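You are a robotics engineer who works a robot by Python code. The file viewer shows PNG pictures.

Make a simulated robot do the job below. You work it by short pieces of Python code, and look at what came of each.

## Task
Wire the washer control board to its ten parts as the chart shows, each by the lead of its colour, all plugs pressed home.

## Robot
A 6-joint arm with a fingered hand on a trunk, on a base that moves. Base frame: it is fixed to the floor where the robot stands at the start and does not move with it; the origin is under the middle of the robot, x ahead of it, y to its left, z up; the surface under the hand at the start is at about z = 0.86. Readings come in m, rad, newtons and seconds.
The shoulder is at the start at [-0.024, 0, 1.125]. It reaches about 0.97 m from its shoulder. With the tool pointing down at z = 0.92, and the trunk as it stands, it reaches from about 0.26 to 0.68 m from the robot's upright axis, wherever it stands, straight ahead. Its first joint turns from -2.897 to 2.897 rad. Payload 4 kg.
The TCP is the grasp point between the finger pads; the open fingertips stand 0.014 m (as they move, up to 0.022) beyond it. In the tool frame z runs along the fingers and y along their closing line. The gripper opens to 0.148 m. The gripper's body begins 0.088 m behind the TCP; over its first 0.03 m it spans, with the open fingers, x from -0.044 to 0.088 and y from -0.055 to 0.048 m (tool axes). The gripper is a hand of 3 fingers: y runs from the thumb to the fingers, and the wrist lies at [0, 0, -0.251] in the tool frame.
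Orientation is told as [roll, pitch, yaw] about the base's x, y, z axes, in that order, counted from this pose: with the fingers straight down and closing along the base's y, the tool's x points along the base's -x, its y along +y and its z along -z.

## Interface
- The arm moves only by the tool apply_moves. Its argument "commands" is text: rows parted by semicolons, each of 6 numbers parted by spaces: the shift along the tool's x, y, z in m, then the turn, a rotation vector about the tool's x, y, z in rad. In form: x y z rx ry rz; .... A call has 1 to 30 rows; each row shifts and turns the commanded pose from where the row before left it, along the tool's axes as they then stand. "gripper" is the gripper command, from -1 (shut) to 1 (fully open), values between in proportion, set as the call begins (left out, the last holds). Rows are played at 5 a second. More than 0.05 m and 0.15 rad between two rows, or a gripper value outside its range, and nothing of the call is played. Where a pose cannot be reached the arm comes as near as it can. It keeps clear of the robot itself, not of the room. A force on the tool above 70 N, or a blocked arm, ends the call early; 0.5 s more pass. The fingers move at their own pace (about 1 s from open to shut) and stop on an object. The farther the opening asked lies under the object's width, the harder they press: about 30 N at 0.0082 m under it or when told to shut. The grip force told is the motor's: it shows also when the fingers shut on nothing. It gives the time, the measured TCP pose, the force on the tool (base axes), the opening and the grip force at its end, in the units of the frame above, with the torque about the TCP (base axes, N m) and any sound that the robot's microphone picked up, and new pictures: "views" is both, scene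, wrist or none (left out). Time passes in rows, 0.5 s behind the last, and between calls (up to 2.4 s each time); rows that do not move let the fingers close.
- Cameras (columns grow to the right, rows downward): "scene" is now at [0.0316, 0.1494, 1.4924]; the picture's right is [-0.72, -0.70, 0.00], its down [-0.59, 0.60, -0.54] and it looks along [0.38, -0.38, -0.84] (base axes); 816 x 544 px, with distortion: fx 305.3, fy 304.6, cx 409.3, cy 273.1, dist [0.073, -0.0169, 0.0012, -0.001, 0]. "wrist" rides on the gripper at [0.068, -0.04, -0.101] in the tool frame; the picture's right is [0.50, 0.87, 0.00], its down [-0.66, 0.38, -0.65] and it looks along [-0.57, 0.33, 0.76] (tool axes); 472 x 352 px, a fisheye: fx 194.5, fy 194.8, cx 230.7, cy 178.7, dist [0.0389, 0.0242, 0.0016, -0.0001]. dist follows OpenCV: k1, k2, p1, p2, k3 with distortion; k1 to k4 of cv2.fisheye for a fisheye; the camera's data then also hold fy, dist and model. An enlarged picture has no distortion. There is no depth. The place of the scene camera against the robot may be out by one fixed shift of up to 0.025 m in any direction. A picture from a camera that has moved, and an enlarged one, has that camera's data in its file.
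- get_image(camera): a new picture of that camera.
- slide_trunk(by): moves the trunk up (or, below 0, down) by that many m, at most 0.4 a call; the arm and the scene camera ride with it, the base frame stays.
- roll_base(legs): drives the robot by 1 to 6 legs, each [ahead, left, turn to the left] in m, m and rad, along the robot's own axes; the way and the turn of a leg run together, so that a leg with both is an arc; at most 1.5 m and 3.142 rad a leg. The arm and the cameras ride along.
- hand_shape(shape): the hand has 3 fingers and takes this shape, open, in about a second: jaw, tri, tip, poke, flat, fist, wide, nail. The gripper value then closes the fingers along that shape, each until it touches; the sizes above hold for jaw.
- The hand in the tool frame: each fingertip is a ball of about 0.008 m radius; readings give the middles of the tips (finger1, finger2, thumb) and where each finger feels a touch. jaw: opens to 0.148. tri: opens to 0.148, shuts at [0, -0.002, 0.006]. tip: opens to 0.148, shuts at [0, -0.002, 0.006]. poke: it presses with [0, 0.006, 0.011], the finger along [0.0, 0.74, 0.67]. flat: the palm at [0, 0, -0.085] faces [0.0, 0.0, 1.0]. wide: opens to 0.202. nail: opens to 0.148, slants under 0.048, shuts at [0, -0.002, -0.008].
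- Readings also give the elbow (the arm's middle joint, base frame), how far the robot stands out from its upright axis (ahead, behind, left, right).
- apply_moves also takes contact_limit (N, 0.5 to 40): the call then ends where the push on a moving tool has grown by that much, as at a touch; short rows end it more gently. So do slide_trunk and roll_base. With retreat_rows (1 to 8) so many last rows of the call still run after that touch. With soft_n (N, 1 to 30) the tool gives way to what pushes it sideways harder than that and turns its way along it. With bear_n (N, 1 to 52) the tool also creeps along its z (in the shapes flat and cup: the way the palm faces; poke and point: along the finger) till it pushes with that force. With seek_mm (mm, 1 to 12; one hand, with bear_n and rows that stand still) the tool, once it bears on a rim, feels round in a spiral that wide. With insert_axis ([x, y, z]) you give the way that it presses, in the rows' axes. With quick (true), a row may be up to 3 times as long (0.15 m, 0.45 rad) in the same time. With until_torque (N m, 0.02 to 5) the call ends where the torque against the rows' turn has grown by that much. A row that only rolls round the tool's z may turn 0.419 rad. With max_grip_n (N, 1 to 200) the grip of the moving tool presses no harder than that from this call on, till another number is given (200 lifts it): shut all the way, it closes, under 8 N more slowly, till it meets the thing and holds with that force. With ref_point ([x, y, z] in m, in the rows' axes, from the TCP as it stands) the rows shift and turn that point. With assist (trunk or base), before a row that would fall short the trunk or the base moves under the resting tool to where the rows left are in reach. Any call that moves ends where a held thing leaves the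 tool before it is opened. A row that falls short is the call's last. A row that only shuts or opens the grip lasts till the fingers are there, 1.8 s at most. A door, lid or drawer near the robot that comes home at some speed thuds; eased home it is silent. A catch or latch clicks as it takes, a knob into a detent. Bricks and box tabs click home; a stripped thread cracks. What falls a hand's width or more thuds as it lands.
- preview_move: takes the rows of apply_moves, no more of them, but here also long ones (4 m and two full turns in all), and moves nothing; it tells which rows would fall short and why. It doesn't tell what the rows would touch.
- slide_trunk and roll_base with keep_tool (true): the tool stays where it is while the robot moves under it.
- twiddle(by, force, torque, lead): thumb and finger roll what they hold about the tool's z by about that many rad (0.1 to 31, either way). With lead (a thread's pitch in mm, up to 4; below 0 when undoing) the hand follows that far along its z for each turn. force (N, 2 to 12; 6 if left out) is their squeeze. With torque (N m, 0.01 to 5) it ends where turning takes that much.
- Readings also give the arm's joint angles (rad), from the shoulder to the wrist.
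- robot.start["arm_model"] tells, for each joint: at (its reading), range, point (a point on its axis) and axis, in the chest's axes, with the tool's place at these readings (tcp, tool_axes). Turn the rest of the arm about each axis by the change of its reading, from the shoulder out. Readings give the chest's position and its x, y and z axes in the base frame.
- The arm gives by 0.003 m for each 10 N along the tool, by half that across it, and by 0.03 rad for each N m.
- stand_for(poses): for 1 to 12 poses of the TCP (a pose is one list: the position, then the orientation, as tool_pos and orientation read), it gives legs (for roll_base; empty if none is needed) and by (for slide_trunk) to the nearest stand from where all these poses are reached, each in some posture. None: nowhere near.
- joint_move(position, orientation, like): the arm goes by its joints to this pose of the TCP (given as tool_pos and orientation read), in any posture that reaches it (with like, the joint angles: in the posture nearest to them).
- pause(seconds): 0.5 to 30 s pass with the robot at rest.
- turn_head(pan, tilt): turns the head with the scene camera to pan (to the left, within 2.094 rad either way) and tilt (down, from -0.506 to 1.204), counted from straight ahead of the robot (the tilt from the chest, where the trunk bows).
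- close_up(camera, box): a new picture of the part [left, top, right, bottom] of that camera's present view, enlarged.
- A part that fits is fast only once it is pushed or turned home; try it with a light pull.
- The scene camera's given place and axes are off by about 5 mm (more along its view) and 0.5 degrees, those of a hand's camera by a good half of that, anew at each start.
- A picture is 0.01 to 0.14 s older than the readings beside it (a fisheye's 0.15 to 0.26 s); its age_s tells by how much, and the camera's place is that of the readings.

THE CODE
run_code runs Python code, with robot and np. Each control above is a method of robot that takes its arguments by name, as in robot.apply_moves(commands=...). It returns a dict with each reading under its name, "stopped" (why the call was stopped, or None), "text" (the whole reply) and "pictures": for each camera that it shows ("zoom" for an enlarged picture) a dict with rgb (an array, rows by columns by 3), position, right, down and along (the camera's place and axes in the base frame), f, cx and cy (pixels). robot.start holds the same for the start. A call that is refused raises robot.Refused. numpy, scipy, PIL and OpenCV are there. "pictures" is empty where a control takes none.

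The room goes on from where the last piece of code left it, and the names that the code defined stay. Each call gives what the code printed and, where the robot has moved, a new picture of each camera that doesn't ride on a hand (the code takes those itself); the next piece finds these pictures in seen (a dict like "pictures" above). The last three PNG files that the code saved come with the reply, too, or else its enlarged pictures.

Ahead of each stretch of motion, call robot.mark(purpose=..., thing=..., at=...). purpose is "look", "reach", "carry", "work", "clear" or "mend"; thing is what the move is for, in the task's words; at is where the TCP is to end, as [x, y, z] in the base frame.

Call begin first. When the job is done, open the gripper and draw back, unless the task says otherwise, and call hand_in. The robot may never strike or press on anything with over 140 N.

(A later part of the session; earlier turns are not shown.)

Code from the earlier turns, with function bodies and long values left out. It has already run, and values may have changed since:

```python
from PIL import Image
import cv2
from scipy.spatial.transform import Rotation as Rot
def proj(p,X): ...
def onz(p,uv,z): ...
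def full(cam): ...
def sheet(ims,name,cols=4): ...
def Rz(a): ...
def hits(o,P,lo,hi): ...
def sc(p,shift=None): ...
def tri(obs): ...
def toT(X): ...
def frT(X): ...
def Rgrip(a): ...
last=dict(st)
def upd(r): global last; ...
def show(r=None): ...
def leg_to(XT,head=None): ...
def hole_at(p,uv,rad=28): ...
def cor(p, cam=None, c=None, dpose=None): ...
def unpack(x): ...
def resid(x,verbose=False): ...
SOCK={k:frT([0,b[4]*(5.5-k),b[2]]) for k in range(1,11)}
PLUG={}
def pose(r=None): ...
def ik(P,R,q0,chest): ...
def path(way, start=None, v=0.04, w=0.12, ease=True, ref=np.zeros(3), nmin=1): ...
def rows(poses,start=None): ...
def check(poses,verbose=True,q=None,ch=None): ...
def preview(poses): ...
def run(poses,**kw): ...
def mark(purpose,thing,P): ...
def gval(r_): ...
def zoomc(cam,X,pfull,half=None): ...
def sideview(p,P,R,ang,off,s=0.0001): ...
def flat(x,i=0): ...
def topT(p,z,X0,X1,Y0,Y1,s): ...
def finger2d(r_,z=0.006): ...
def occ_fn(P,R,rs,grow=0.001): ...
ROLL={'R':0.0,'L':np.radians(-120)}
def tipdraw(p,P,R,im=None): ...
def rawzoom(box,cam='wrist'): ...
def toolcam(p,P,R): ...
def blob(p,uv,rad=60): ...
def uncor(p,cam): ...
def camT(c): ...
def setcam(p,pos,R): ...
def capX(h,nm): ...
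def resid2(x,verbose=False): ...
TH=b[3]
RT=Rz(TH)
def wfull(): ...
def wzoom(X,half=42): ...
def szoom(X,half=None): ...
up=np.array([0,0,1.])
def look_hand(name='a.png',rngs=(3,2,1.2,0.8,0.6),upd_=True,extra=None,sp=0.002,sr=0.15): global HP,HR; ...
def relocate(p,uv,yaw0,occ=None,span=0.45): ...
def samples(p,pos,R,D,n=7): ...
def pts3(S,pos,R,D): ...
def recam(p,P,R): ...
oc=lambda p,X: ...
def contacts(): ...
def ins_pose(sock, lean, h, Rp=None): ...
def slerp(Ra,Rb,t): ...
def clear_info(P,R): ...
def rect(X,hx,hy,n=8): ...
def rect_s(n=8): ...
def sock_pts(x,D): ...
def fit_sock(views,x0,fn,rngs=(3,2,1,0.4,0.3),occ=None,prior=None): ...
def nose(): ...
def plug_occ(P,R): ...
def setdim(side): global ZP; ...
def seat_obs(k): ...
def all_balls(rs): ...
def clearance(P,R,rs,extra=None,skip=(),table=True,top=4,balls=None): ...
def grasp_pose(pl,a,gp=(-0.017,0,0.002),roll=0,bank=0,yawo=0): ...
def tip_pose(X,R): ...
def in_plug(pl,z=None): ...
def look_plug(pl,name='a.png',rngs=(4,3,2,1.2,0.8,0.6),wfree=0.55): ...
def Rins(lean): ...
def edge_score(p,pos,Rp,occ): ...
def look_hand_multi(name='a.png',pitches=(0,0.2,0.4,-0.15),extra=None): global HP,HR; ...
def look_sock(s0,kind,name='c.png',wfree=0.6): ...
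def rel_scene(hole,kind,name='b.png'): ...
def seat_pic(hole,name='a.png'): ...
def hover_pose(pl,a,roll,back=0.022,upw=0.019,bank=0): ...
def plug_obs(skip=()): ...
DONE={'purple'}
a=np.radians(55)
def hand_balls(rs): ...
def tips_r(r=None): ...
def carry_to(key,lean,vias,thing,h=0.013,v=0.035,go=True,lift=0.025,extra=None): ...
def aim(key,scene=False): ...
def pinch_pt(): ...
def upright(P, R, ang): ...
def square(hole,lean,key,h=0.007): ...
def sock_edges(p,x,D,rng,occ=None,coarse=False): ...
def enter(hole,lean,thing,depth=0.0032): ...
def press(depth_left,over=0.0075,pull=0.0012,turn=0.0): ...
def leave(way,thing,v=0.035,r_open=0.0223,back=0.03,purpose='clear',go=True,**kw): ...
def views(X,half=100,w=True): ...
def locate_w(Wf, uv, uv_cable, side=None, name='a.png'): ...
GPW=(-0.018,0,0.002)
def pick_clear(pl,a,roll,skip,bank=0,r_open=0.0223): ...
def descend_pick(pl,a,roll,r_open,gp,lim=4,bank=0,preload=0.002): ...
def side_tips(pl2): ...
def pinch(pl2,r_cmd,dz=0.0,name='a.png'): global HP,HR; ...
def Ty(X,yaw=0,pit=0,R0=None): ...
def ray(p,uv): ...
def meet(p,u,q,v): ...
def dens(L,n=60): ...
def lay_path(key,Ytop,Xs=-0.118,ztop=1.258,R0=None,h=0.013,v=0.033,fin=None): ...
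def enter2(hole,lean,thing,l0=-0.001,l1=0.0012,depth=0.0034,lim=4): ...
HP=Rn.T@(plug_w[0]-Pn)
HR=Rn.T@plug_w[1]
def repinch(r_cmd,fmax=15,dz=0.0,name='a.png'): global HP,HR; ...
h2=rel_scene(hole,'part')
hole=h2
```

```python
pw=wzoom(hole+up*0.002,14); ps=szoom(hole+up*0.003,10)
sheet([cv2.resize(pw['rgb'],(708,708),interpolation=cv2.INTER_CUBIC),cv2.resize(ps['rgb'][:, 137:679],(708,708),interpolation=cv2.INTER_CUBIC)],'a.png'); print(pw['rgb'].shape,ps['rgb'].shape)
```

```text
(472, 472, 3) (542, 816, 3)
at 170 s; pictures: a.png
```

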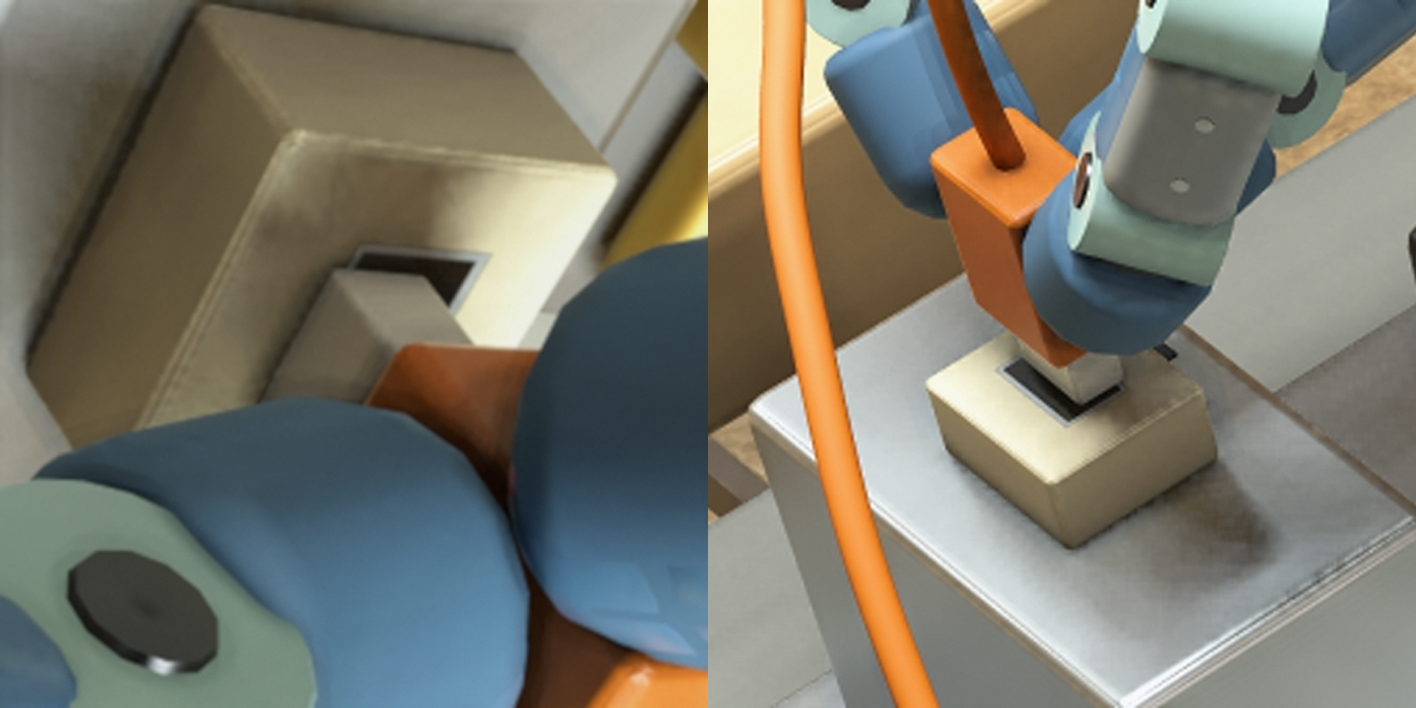

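```python
A=onz(pw,np.array([[362,252],[477,260],[335,269],[427,279]])/1.5,hole[2]); print(((A-A[:2].mean(0))@RT*1000).round(1))
s=lambda u:np.array(u,float)*[1,1]
U=(np.array([[1069,421],[1121,388],[1080,404],[1121,380]])-[708,0])*542/708+[137,0]
B_=onz(ps,U,hole[2]); print(((B_-B_[:2].mean(0))@RT*1000).round(1))
```

```text
[[ 0.1 -4.3  0. ]
 [-0.1  4.3  0. ]
 [ 1.4 -5.5  0. ]
 [ 1.5  1.4  0. ]]
[[-0.1  4.1  0. ]
 [ 0.1 -4.1  0. ]
 [ 1.4  1.3  0. ]
 [ 1.2 -5.   0. ]]
at 170 s; pictures: none, as the robot has not moved
```

```python
def retry(dT,lean,thing,up_=0.001,depth=0.0034,lim=5):
    global hole
    d=RT@np.r_[dT,0]; P,R=pose(); hole=nose()+d
    pp=[(P+d*0.4+up*up_,R),(P+d+up*up_,R)]+[(P+d+up*h,R) for h in (0.0002,-0.001,-0.002,-depth,-depth,-depth)]
    mark('work',thing,P+d-up*0.009); r=run(pp,contact_limit=lim); print((nose()-hole)@RT); seat_pic(hole)
retry([-0.0006,0.0019],-1,'orange lead')
```

```text
t 172.2 stop None T [ 0.1537 -0.2594  0.9565] F [0.6, 0.1, 5.2] M [0.02, -0.05, 0.0] gap 0.0121 gf 15.3
    {'mean force': [0.45, -0.15, 4.7], 'fingertips': [[0.0131, 0.0039, 0.0043], [-0.0135, 0.0055, 0.0055], [-0.0002, -0.0058, 0.0019]], 'touch': [[0.0079, 0.0048, 0.0046], [-0.0106, 0.0054, 0.005], [0.0007, -0.0006, 0.0062]], 'joint angles': [0.459, 0.993, 0.0, 0.84, 0.6, 1.482, -2.121], "joints allow a turn about the tool's z of": [5.061, -0.873]}
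[ 0.0018 -0.001  -0.0034]
at 172 s; pictures: scene, a.png
```

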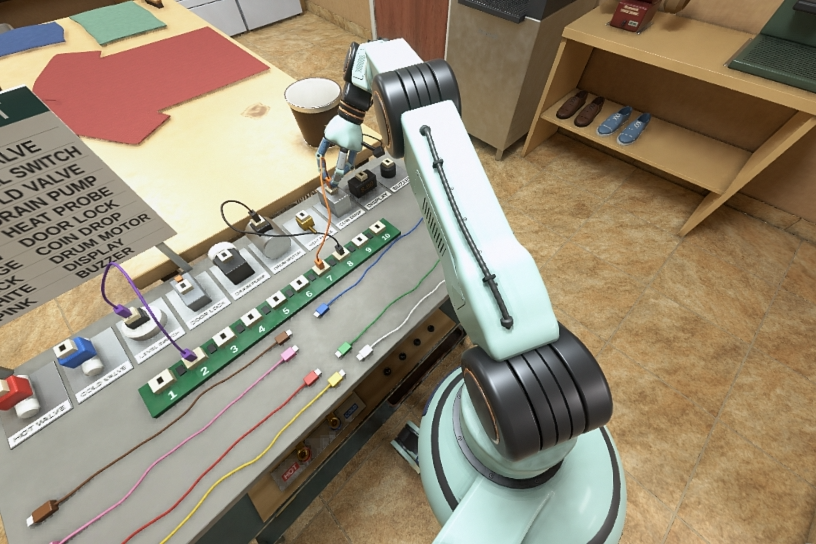

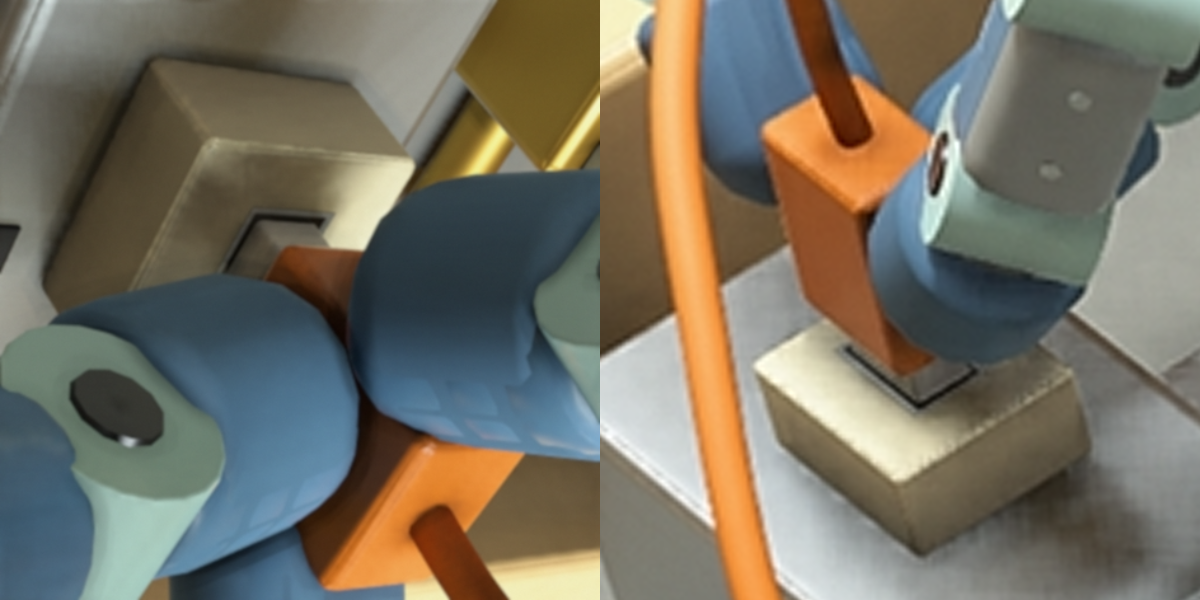

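```python
r=press(0.0043,over=0.008,pull=0.0018,turn=np.radians(6)); seat_pic(hole)
```

```text
t 174.6 stop None T [ 0.1516 -0.2583  0.9525] F [0.6, 2.6, -3.1] M [0.02, -0.01, 0.01] gap 0.0131 gf 15.6
    {'mean force': [0.72, 2.18, -2.97], 'fingertips': [[0.013, 0.003, 0.0056], [-0.0143, 0.0035, 0.0052], [0.0001, -0.0055, 0.0013]], 'touch': [[0.0077, 0.004, 0.005], [-0.0096, 0.004, 0.0051], [0.0006, 0.0007, 0.0035]], 'joint angles': [0.428, 0.944, 0.0, 0.908, 0.517, 1.395, -2.091], "joints allow a turn about the tool's z of": [5.061, -0.873], 'heard': 'snap'}
sunk [-0.0022  0.0012 -0.004 ]
at 175 s; pictures: scene, a.png
```

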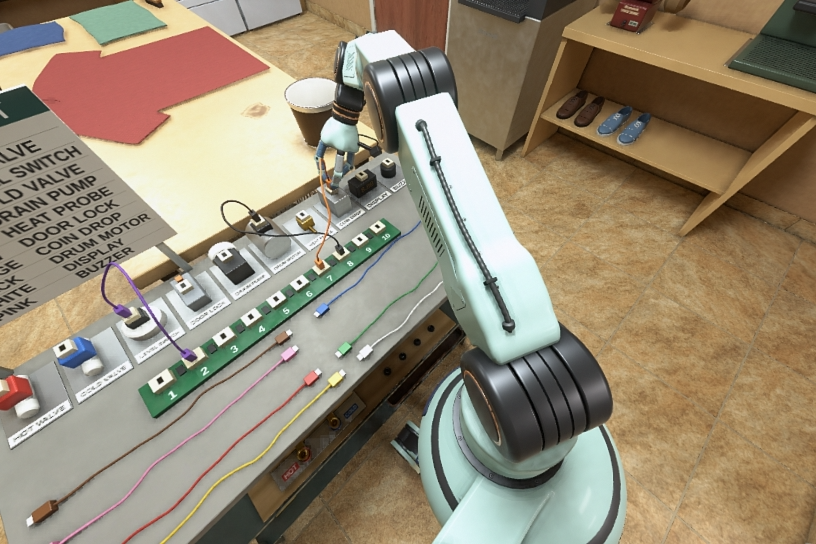

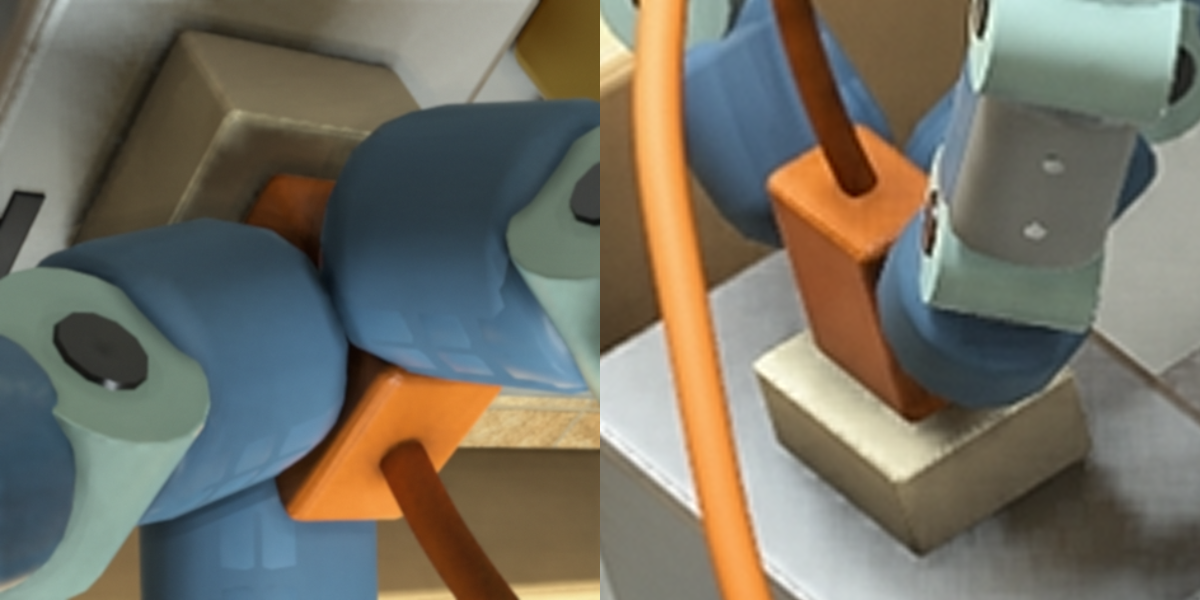

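```python
DONE.add('orange'); seat_obs('coin'); setdim(False)
pl=PLUG[('yellow','L')].copy(); roll=ROLL['L']; print(toT(pl[:3]),pl[3]-TH, pick_clear(pl,a,roll,[('yellow','L')]))
Ph,Rh=hover_pose(pl,a,roll); P,R=pose()
way=[(frT([0.10,-0.29,1.09]),slerp(R,Rh,0.08)),(frT([-0.07,-0.14,1.17]),slerp(R,Rh,0.35)),(frT([-0.19,0.19,1.08]),slerp(R,Rh,0.82)),(Ph+up*0.025-Rz(pl[3])[:,0]*0.02,Rh),(Ph,Rh)]
pp=leave(way,'yellow lead',go=False,v=0.04); r=robot.preview_move(commands='; '.join(rows(pp)[:30])); print(r['text'][:200])
```

```text
[-0.2275  0.4617  0.8667] 1.5705265320593411 [(np.float64(18.9), 'redL', 0), (np.float64(68.2), 'pinkL', 0), (np.float64(119.0), 'brownL', 0)]
n 30 ikerr 0.0000 max dq [0.11 0.12 0.   0.17 0.19 0.1  0.12] end q [-0.89  0.68  0.    2.13  2.38  0.71 -1.99] min|q6| 0.65
path clear (16.3, 'table', 51)
every row is in reach
fingertips at the last pose, as now bent (base frame): [[0.465, 0.193, 0.905], [0.476, 0.176, 0.886], [0.461, 0.182, 0.895]]
at 175 s; pictures: scene
```

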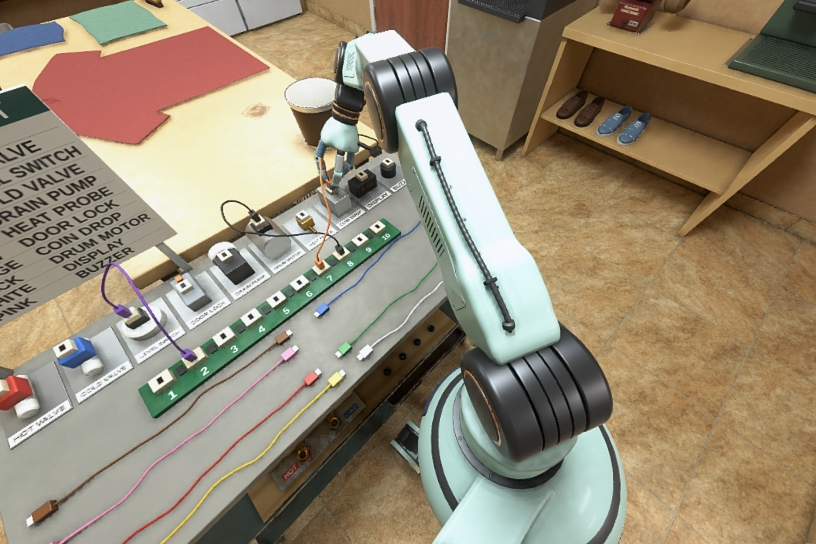

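```python
pp=leave(way,'yellow lead',purpose='reach',v=0.04)
pl2=look_plug(pl)
```

```text
n 30 ikerr 0.0000 max dq [0.11 0.12 0.   0.17 0.19 0.1  0.12] end q [-0.89  0.68  0.    2.13  2.38  0.71 -1.99] min|q6| 0.65
path clear (16.3, 'table', 51)
t 181.0 stop None T [-0.2297  0.4228  0.8955] F [0.0, -0.3, 0.9] M [0.03, 0.01, 0.01] gap 0.0297 gf 0.2
    {'fingertips': [[0.0192, 0.0107, 0.0062], [-0.0206, 0.011, 0.0057], [-0.0001, -0.0221, 0.0062]], 'joint angles': [-0.894, 0.693, 0.0, 2.135, 2.391, 0.714, -1.998], "joints allow a turn about the tool's z of": [4.887, -0.873]}
plug moved by [ 0.0002  0.0022 -0.0019] -0.002 fit 0.117 free dz -0.0026 0.049 | T [-0.2273  0.4639  0.8648] yaw 1.569
at 181 s; pictures: scene, a.png
```

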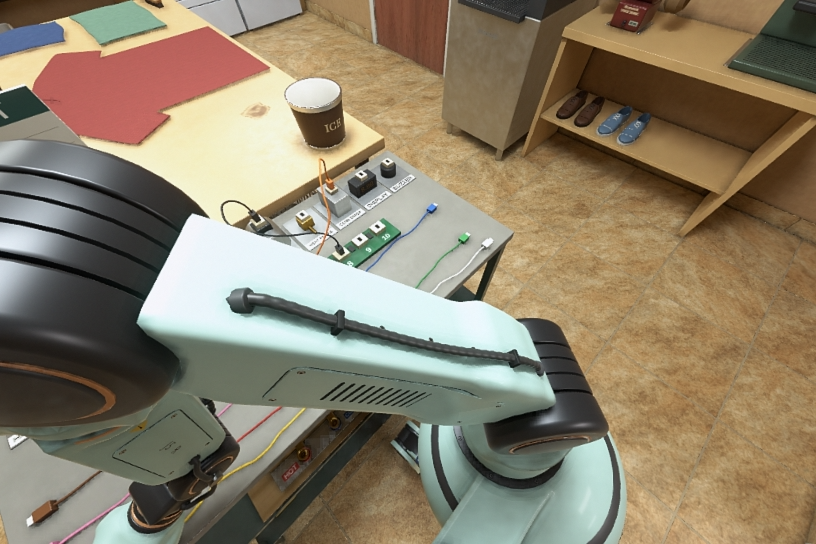

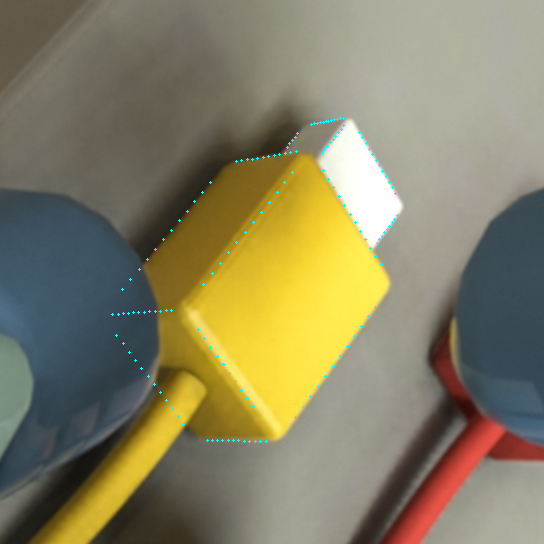

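```python
Pg,Rg=grasp_pose(pl2,a,gp=GPW,roll=roll); mark('reach','yellow lead',Pg)
Pg,Rg=descend_pick(pl2,a,roll,0.0223,GPW)
pl3=look_plug(pl2); print(side_tips(pl3))
```

```text
t 184.0 stop None T [-0.2232  0.4453  0.8809] F [0.4, -1.2, 5.7] M [-0.07, -0.06, -0.02] gap 0.0282 gf 0.0
    {'fingertips': [[0.0192, 0.0107, 0.0062], [-0.019, 0.0113, 0.0061], [-0.0001, -0.0221, 0.0062]], 'touch': [None, None, [-0.0054, -0.0226, 0.0151]], 'joint angles': [-0.916, 0.754, 0.0, 2.054, 2.412, 0.702, -1.986], "joints allow a turn about the tool's z of": [4.887, -1.047], 'a touch in row 10; it went on from row 12': ''}
off target [ 0.0041 -0.0016  0.0039] tips z [np.float64(0.0352), np.float64(0.0084), np.float64(0.008)]
plug moved by [ 0.0017 -0.0037  0.0016] 0.011 fit 0.037 free dz -0.0003 0.037 | T [-0.2256  0.4602  0.8665] yaw 1.580
[[-0.0159  0.0168  0.0018]
 [-0.0163 -0.0215  0.0021]]
at 184 s; pictures: scene, a.png
```

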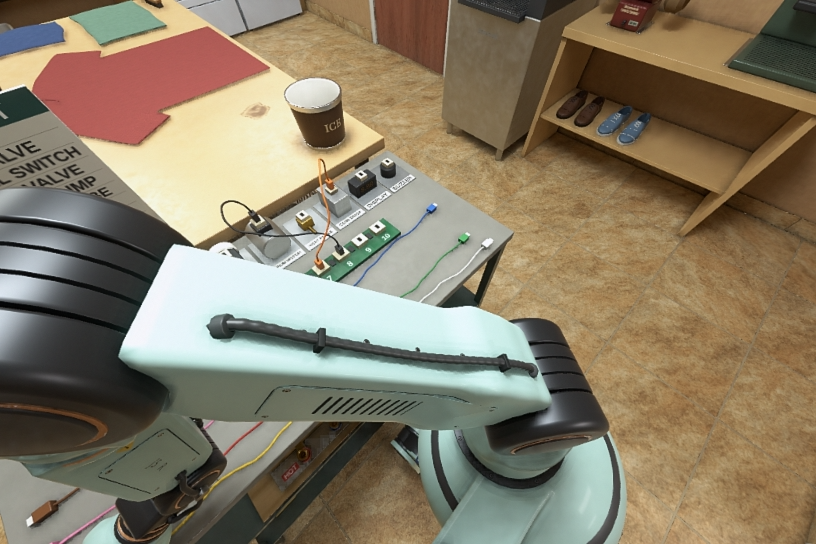

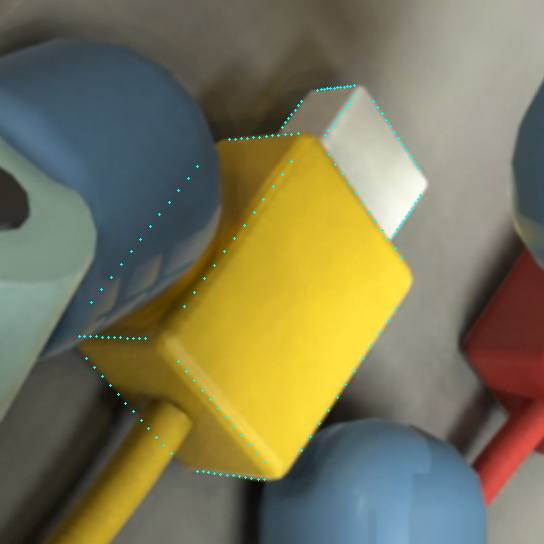

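```python
def pinch(pl2,r_cmd,dz=0.0,name='a.png',fmax=15,xt=-0.0175):
    global HP,HR
    P,R=pose(); Rp=Rz(pl2[3]); t=np.array(last['fingertips']); z=(P+t@R.T)[:,2]; side=np.argsort(z)[:2]
    off=(Rp.T@(P+R@t[side].mean(0)-pl2[:3])); d=-Rp[:,1]*off[1]*0.7+up*dz+Rp[:,0]*(xt-off[0])*0.7
    r=run([(P+d,R),(P+d,R),(P+d,R)],gripper=gval(r_cmd),max_grip_n=fmax)
    t2=np.array(last['fingertips']); H0=R.T@(pl2[:3]-(P+d)+up*0.0015); HR0=R.T@Rp; sh=t2[side].mean(0)-t[side].mean(0); best=None
    for k in (0.0,0.6):
        HP=H0+sh*k; HR=HR0.copy(); s_=lhm(None,(0,0.12),quiet=True)
        if best is None or s_>best[0]: best=(s_,HP.copy(),HR.copy())
    HP,HR=best[1:]; lhm(name,(0,)); print(HP)
pinch(pl3,0.0138,dz=-0.001)
```

```text
t 185.1 stop None T [-0.2257  0.4459  0.8786] F [-0.1, -0.5, 1.5] M [0.03, -0.01, -0.01] gap 0.0164 gf 11.2
    {'mean force': [0.33, -0.41, 2.06], 'fingertips': [[0.0037, 0.0023, -0.0003], [-0.0104, 0.0109, 0.0048], [0.0002, -0.0153, 0.0052]], 'touch': [[-0.0009, 0.005, 0.0095], [-0.0084, 0.0079, 0.0053], [-0.0027, -0.0098, 0.0046]], 'joint angles': [-0.916, 0.757, 0.0, 2.056, 2.417, 0.705, -1.99], "joints allow a turn about the tool's z of": [4.887, -1.047]}
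in hand shift [ 0.     -0.     -0.0001 -0.0042 -0.001   0.0009] fit 0.023 score 25
   lean 35.7 deg
   tip [-0.0136 -0.0016  0.0157] touch [-0.0073 -0.0055  0.0074]
   tip [-0.0144 -0.015   0.0047] touch [-0.0138 -0.0114  0.005 ]
   tip [-0.0157  0.0133  0.0044] touch [-0.0162  0.0071  0.0043]
[-0.0005 -0.0003  0.0199]
at 185 s; pictures: scene, a.png
```

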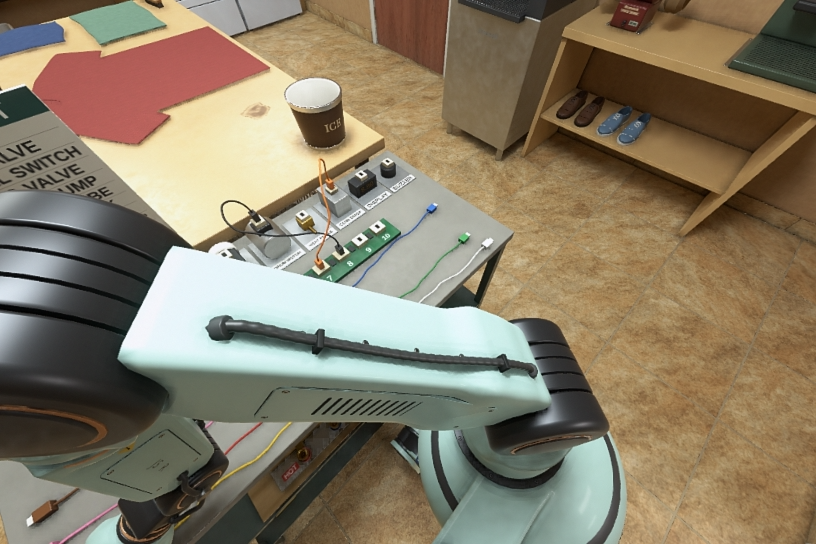

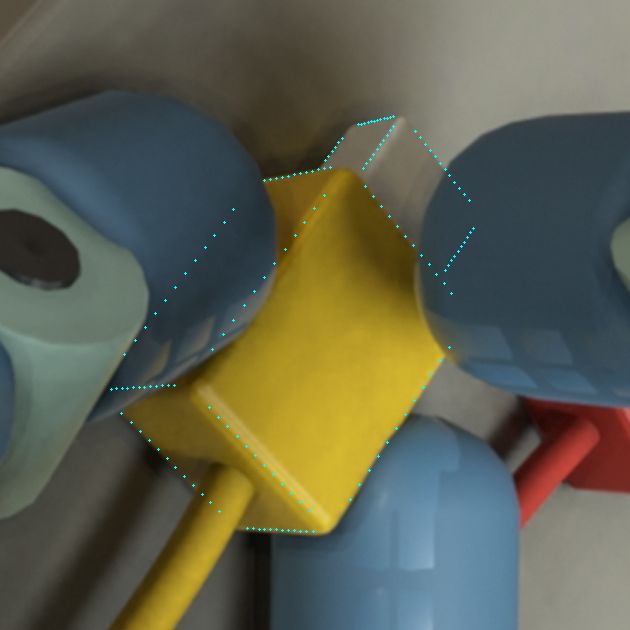

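```python
r=robot.get_image(camera='wrist'); print(r['text']); Image.fromarray(cv2.resize(wzoom(pose()[0],50)['rgb'],None,fx=1.4,fy=1.4)).save('a.png')
```

```text
taken
at 185 s; pictures: a.png
```

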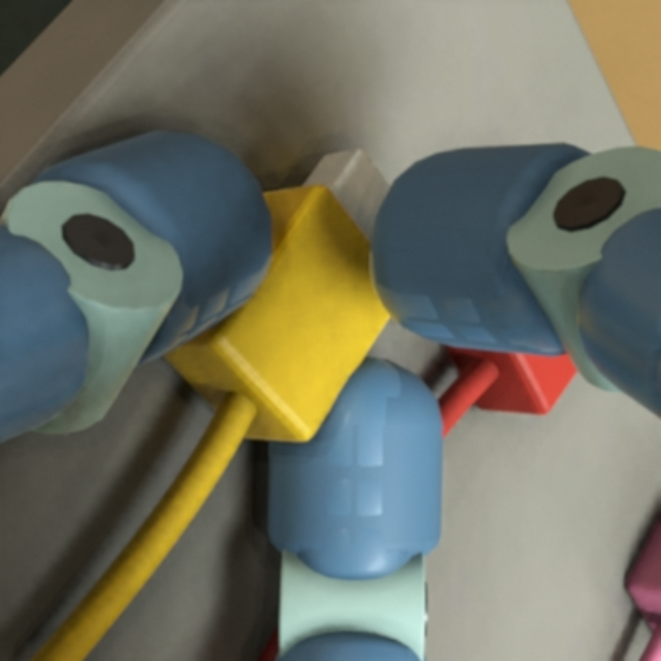

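```python
last['fingertips']=[[0.0109,0.006,0.006],[-0.0125,0.0105,0.006],[0.0002,-0.0168,0.0062]]
repinch(0.0115,15)
```

```text
t 186.2 stop None T [-0.2255  0.4458  0.8791] F [0.6, 0.2, 1.9] M [0.03, 0.03, -0.03] gap 0.0144 gf 13.7
    {'mean force': [-0.09, -0.16, 1.28], 'fingertips': [[0.0036, 0.0029, 0.0012], [-0.0099, 0.0121, 0.0058], [0.0002, -0.0153, 0.0052]], 'touch': [[-0.001, 0.0049, 0.0093], [-0.0083, 0.0065, 0.0064], [-0.002, -0.0095, 0.0058]], 'joint angles': [-0.916, 0.757, 0.0, 2.056, 2.416, 0.707, -1.99], "joints allow a turn about the tool's z of": [4.887, -1.047]}
in hand shift [-0.     -0.      0.     -0.0025 -0.0028  0.0017] fit 0.025 score 30
   lean 32.1 deg
   tip [-0.0141 -0.0016  0.0142] touch [-0.0091 -0.005   0.0068]
   tip [-0.0151 -0.0148  0.0036] touch [-0.0149 -0.009   0.003 ]
   tip [-0.0158  0.0144  0.0042] touch [-0.0153  0.0082  0.0038]
[-0.0002  0.      0.0207]
at 186 s; pictures: scene, a.png
```

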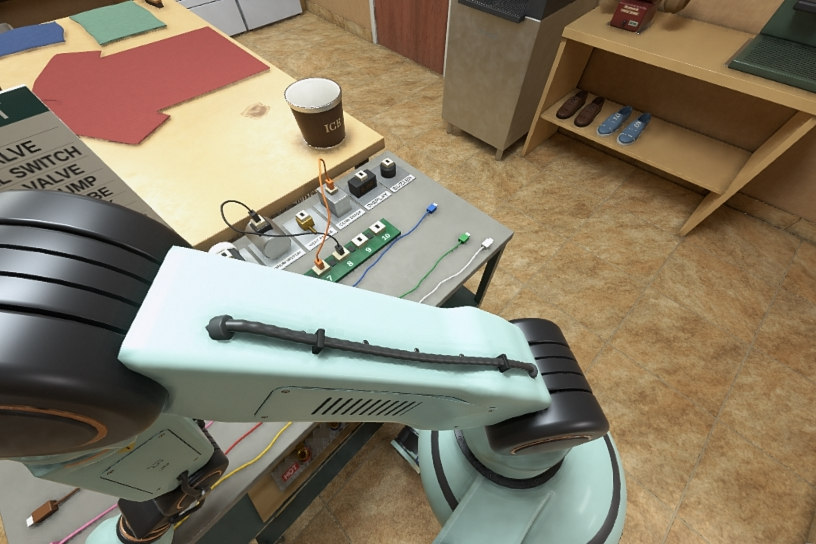

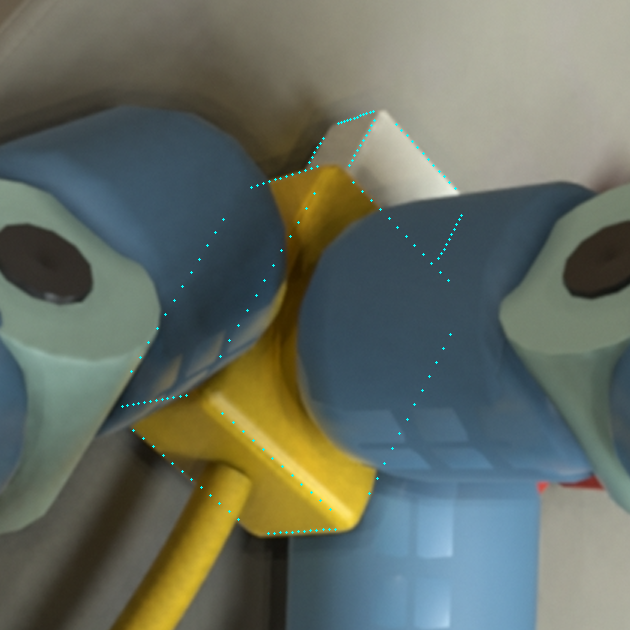

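```python
def lift_path(Ytop,Xs=-0.118,v=0.036,dy=0.0):
    P,R=pose(); T0=toT(P); X0,Y0=T0[:2]
    Ty_=lambda X,pit:(frT(X),Rot.from_rotvec(-RT[:,0]*pit).as_matrix()@R)
    way=[(P+up*0.02,R),Ty_((X0+0.002,Y0-0.052,0.99),0),Ty_((X0+0.005,Y0-0.152,1.13),0.05),Ty_((X0+(Xs-X0)*0.12,Y0-0.272,1.235),0.15),Ty_((X0+(Xs-X0)*0.35,Y0-0.385,1.282),0.28),
         Ty_((X0+(Xs-X0)*0.85,(Y0-0.385+Ytop)/2,1.29),0.43),Ty_((Xs,Ytop,1.272),0.55)]
    pp=path(way,v=v); Q,e=check(pp); r=robot.preview_move(commands='; '.join(rows(pp)[:30])); print(r['text'][:200])
    return pp,e<0.002 and 'would fall short' not in r
pp,ok=lift_path(-0.31)
if ok:
    mark('carry','yellow lead',pp[-1][0]); run(pp)
```

```text
n 29 ikerr 0.0000 max dq [0.11 0.1  0.   0.06 0.19 0.12 0.19] end q [ 0.8   0.13  0.    1.39  0.39  1.81 -1.28] min|q6| 0.54
would fall short: row 21, 22, 23, 24, 25, 26, 27, 28, 29 (row 21: the arm would meet the robot's body; short by 0.018 m and 0.017 rad; another posture of the arm reaches the last pose; with assist the
at 186 s; pictures: scene
```

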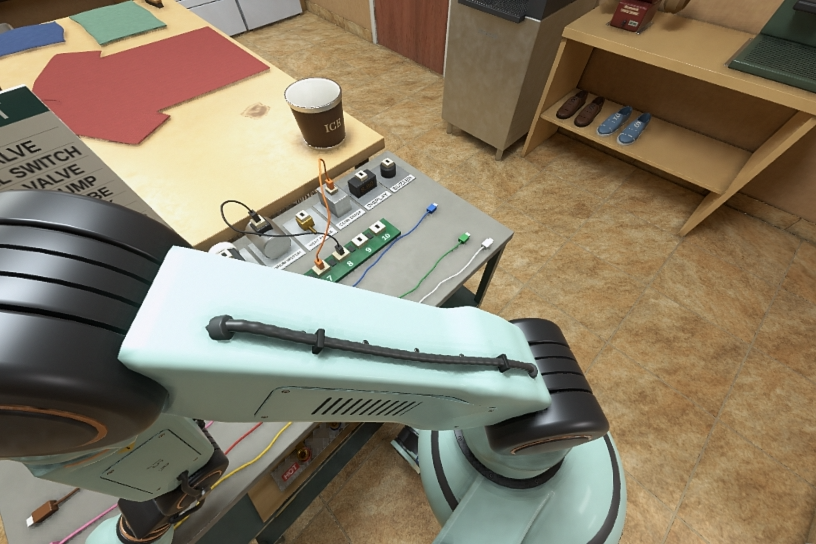

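```python
def lift_path(Ytop,Xs=-0.118,v=0.036,f=(0.1,0.35,0.75,0.98),zs=(1.245,1.302,1.30)):
    P,R=pose(); T0=toT(P); X0,Y0=T0[:2]; xx=lambda k:X0+(Xs-X0)*k
    Ty_=lambda X,pit:(frT(X),Rot.from_rotvec(-RT[:,0]*pit).as_matrix()@R)
    way=[(P+up*0.02,R),Ty_((X0+0.002,Y0-0.052,0.99),0),Ty_((xx(f[0]),Y0-0.152,1.13),0.05),Ty_((xx(f[1]),Y0-0.272,zs[0]),0.15),Ty_((xx(f[2]),Y0-0.385,zs[1]),0.28),
         Ty_((xx(f[3]),(Y0-0.385+Ytop)/2,zs[2]),0.43),Ty_((Xs,Ytop,1.272),0.55)]
    pp=path(way,v=v); Q,e=check(pp); r=robot.preview_move(commands='; '.join(rows(pp)[:30])); print(r['text'][:200])
    return pp,e<0.002 and 'would fall short' not in r
pp,ok=lift_path(-0.31)
if ok:
    mark('carry','yellow lead',pp[-1][0]); run(pp)
```

```text
n 30 ikerr 0.0000 max dq [0.1  0.1  0.   0.08 0.19 0.12 0.18] end q [ 0.8   0.13  0.    1.39  0.39  1.81 -1.28] min|q6| 0.55
every row is in reach
fingertips at the last pose, as now bent (base frame): [[0.379, -0.549, 1.276], [0.393, -0.557, 1.269], [0.365, -0.554, 1.268]]
t 192.7 stop None T [-0.1175 -0.3085  1.2767] F [1.0, -0.1, 0.2] M [0.02, -0.02, 0.01] gap 0.0142 gf 15.5
    {'fingertips': [[0.002, 0.0014, -0.0004], [-0.01, 0.0113, 0.0055], [0.0002, -0.0153, 0.0052]], 'touch': [[-0.0027, 0.0025, 0.008], [-0.0089, 0.0072, 0.0048], [-0.0023, -0.0099, 0.005]], 'joint angles': [0.798, 0.131, 0.0, 1.384, 0.394, 1.824, -1.276], "joints allow a turn about the tool's z of": [4.189, -1.745]}
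at 193 s; pictures: scene
```

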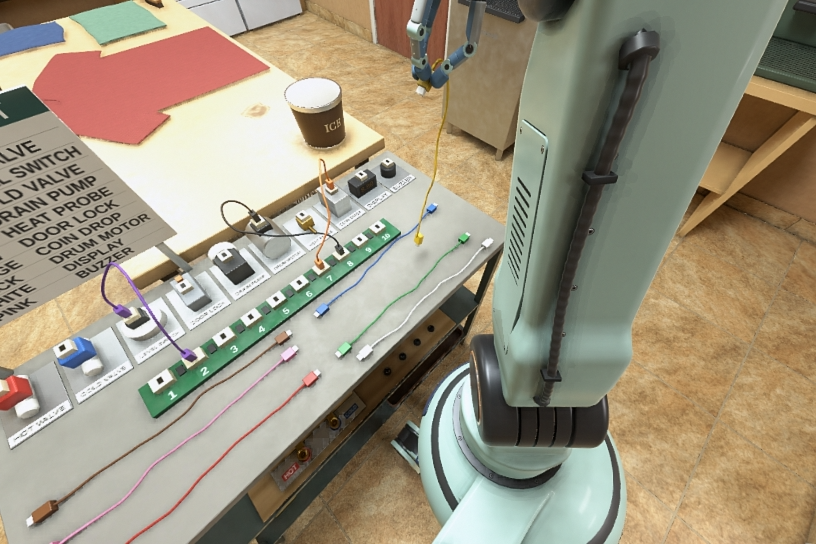

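```python
def hang_pos(col_test,guess):
    Sf=full('scene'); u=proj(Sf,guess)[0]; im=Sf['rgb'].astype(int); m=col_test(im); m[:int(u[1])-45]=0; m[int(u[1])+45:]=0; m[:,:int(u[0])-60]=0; m[:,int(u[0])+60:]=0
    m=cv2.erode(m.astype(np.uint8),np.ones((3,3),np.uint8)); ys,xs=np.nonzero(m)
    return (toT(onz(Sf,[xs.mean(),ys.mean()],guess[2])[0]) if len(xs) else None),Sf
yel=lambda im:(im[...,0]>140)&(im[...,1]>110)&(im[...,2]<im[...,1]-70)&(im[...,0]-im[...,1]<60)
g=frT([-0.118,-0.37,0.905])
for i in range(4): X,Sf=hang_pos(yel,g); print(X)
Image.fromarray(cv2.resize(Sf['rgb'][100:330,280:560],None,fx=3,fy=3,interpolation=cv2.INTER_CUBIC)).save('a.png')
```

```text
[-0.0982 -0.3649  0.905 ]
[-0.0966 -0.3714  0.905 ]
[-0.0952 -0.3768  0.905 ]
[-0.0954 -0.378   0.905 ]
at 198 s; pictures: a.png
```

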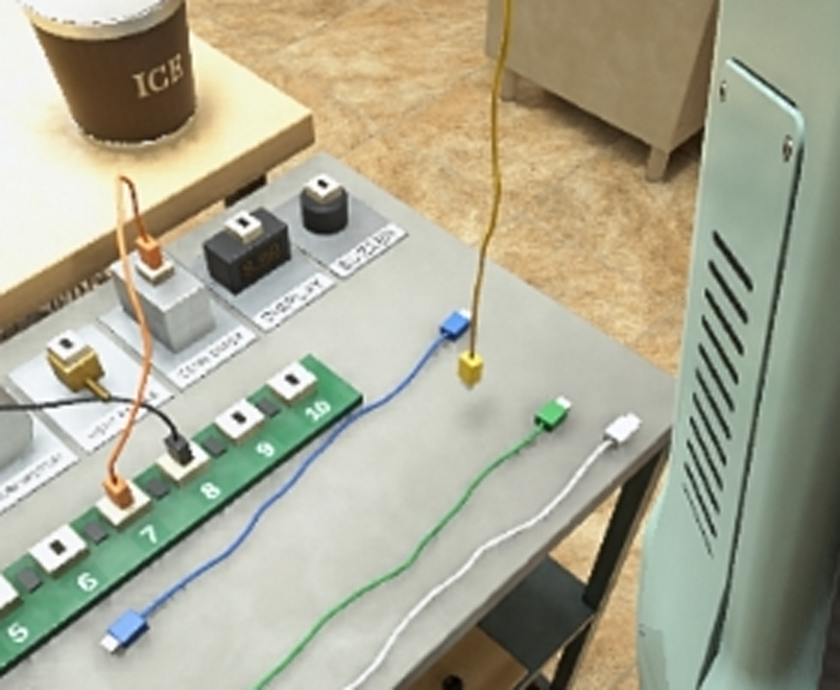

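```python
lhm(None,pitches=(0,0.12,-0.12))
def lay_path(key,Ytop,Xs=-0.118,ztop=1.24,h=0.013,v=0.026,fin=None):
    P,R_=pose(); Pi,Ri=ins_pose(SOCK[key],1,h); Ti=toT(Pi)
    fin=fin or [((-0.068,Ti[1]-0.02,0.975),0.93),((-0.022,Ti[1]-0.003,Ti[2]+0.012),1.0)]
    Y0,Y1=Ytop,Ti[1]
    way=[(frT((Xs,Ytop,ztop)),slerp(R_,Ri,0.04)),(frT((Xs+0.001,Y0+0.03,ztop-0.035)),slerp(R_,Ri,0.13)),
         (frT((Xs+0.006,Y0+0.36*(Y1-Y0),1.14)),slerp(R_,Ri,0.36)),(frT((Xs+0.022,Y0+0.68*(Y1-Y0),1.055)),slerp(R_,Ri,0.65))]+[(frT(X),slerp(R_,Ri,t)) for X,t in fin]+[(Pi,Ri)]
    pp=path(way,v=v); Q,e=check(pp); rs=tips_r(); B=all_balls(rs)
    print('path clear',min(clearance(P_,R__,rs,top=1,balls=B)[0] for P_,R__ in pp[2:]),'seat',clearance(*ins_pose(SOCK[key],1,-0.009),rs,top=3)); clear_info(Pi,Ri)
    r=robot.preview_move(commands='; '.join(rows(pp)[:30])); print(r['text'][:150])
    return pp,e<0.002 and 'would fall short' not in r
pp,ok=lay_path(6,-0.31,Xs=-0.126)
if ok:
    mark('carry','yellow lead',ins_pose(SOCK[6],1,-0.009)[0]); run(pp)
    hole=aim(6); print(toT(hole))
```

```text
in hand shift [ 0.0003 -0.0003 -0.0009  0.0117  0.0364  0.008 ] fit 0.033 score 32
   lean 30.1 deg
   tip [-0.0172 -0.0004  0.0142] touch [-0.0119 -0.003   0.0065]
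   tip [-0.016  -0.0138  0.0045] touch [-0.0168 -0.0096  0.0045]
   tip [-0.0161  0.0147  0.0049] touch [-0.0165  0.0087  0.0046]
n 22 ikerr 0.0000 max dq [0.1  0.09 0.   0.1  0.09 0.1  0.16] end q [-0.42  0.58  0.    1.75 -0.63  1.03  0.5 ] min|q6| 0.89
path clear (29.4, 's6', 77) seat [(7.4, 's6', 77), (9.4, 's5', 18), (18.1, 'c5', 19)]
  wrist [-0.0007  0.1077  1.144 ] cam [-0.0624  0.079   0.99  ] maxX fingers 0.045 low 0.916 tilt 30.1
every row is in reach
fingertips at the last pose, as now bent (base frame): [[0.57, -0.303, 0.92], [0.579, -0.318, 0.922], [0.552, -0.309, 0.921]]
t 203.1 stop None T [-0.0012 -0.0211  0.9241] F [0.6, -0.9, 0.3] M [0.0, -0.02, 0.01] gap 0.0141 gf 14.8
    {'fingertips': [[0.002, 0.0014, -0.0004], [-0.01, 0.0113, 0.0055], [0.0002, -0.0153, 0.0052]], 'touch': [[-0.0026, 0.0016, 0.0068], [-0.0073, 0.0076, 0.0042], [-0.002, -0.0108, 0.0045]], 'joint angles': [-0.412, 0.586, 0.0, 1.754, -0.63, 1.021, 0.506], "joints allow a turn about the tool's z of": [2.443, -3.491]}
in hand shift [-0.0001 -0.0003 -0.0022 -0.007  -0.0313  0.0008] fit 0.037 score 25
   lean 31.8 deg
   tip [-0.0167 -0.0002  0.0164] touch [-0.0129 -0.0019  0.009 ]
   tip [-0.0159 -0.0136  0.0065] touch [-0.0163 -0.0092  0.0083]
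   tip [-0.0159  0.0149  0.0072] touch [-0.0168  0.0099  0.0071]
socket shift [-0.0002  0.0025  0.    ] yaw 0.001 fit 0.008 | free [-0.0001  0.0023 -0.0002] 0.005 [8 8 8 8] | nose-hole [-0.0007 -0.0068  0.0105]
[-0.0001 -0.0276  0.8866]
at 203 s; pictures: scene, a.png, c.png
```

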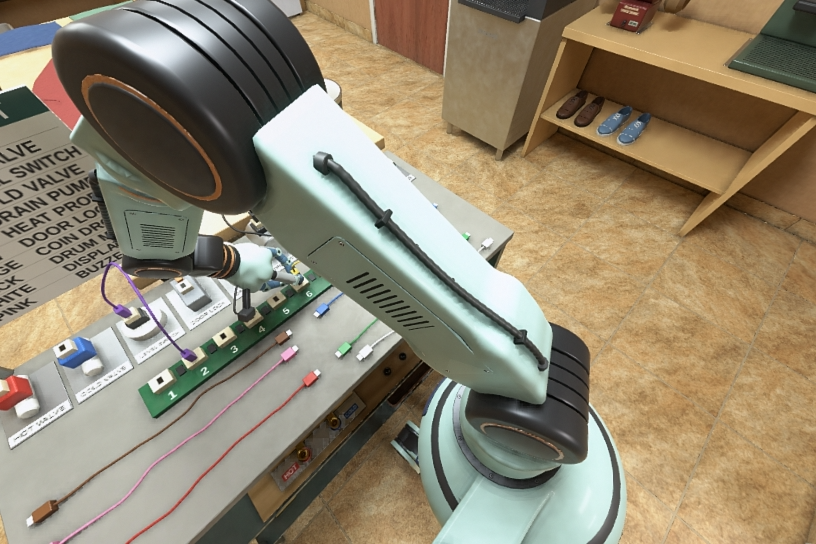

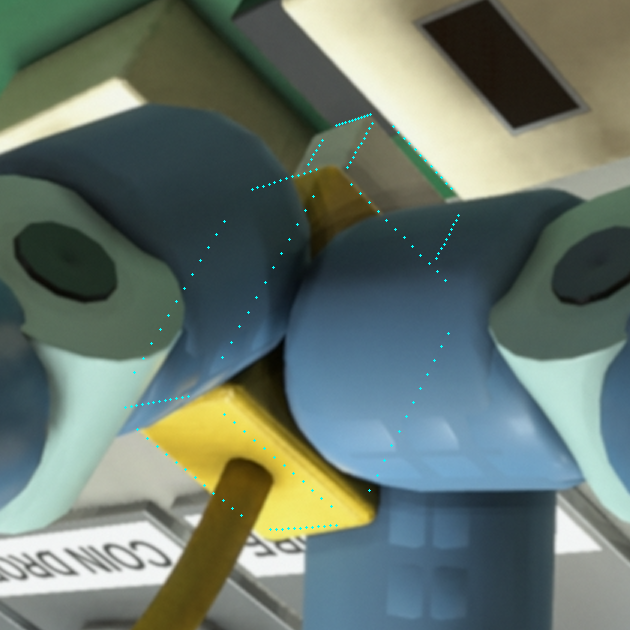

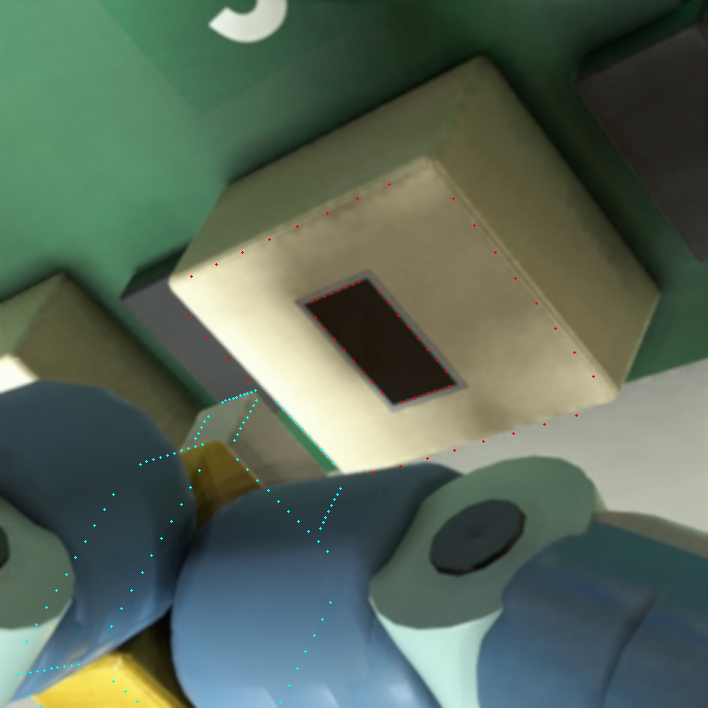

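```python
def refit(name='a.png',pitches=(0,0.12,0.24,0.36,-0.12),shifts=(0,0.002,-0.002)):
    global HP,HR
    H0,R0=HP.copy(),HR.copy(); best=None
    for s in shifts:
        HP=H0+R0[:,2]*s; HR=R0.copy(); s_=lhm(None,pitches,quiet=True)
        if best is None or s_>best[0]: best=(s_,HP.copy(),HR.copy())
    HP,HR=best[1:]; return lhm(name,(0,))
refit(); P,R=pose(); print(RT.T@R@HR)
```

```text
in hand shift [ 0.0003  0.0006 -0.0007 -0.0302 -0.0107 -0.0294] fit 0.039 score 24
   lean 31.5 deg
   tip [-0.0167 -0.0012  0.016 ] touch [-0.0127 -0.0026  0.0086]
   tip [-0.0155 -0.0143  0.0058] touch [-0.016  -0.0099  0.0077]
   tip [-0.016   0.0142  0.0072] touch [-0.0168  0.0092  0.007 ]
[[ 0.017  -0.9995 -0.0277]
 [ 0.0216 -0.0273  0.9994]
 [-0.9996 -0.0175  0.0211]]
at 203 s; pictures: a.png
```

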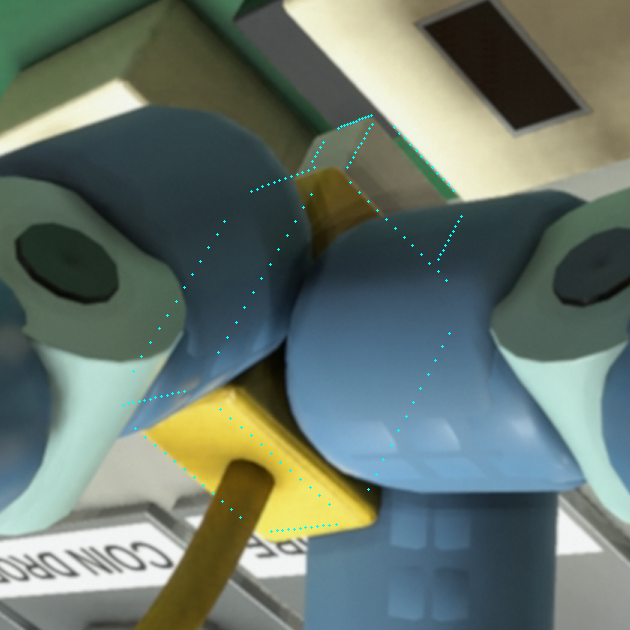

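```python
P,R=pose(); pw=wzoom(P+R@(HP-HR[:,0]*0.008),38); Image.fromarray(cv2.resize(pw['rgb'],None,fx=2,fy=2,interpolation=cv2.INTER_CUBIC)).save('a.png')
```

```text
at 203 s; pictures: a.png
```

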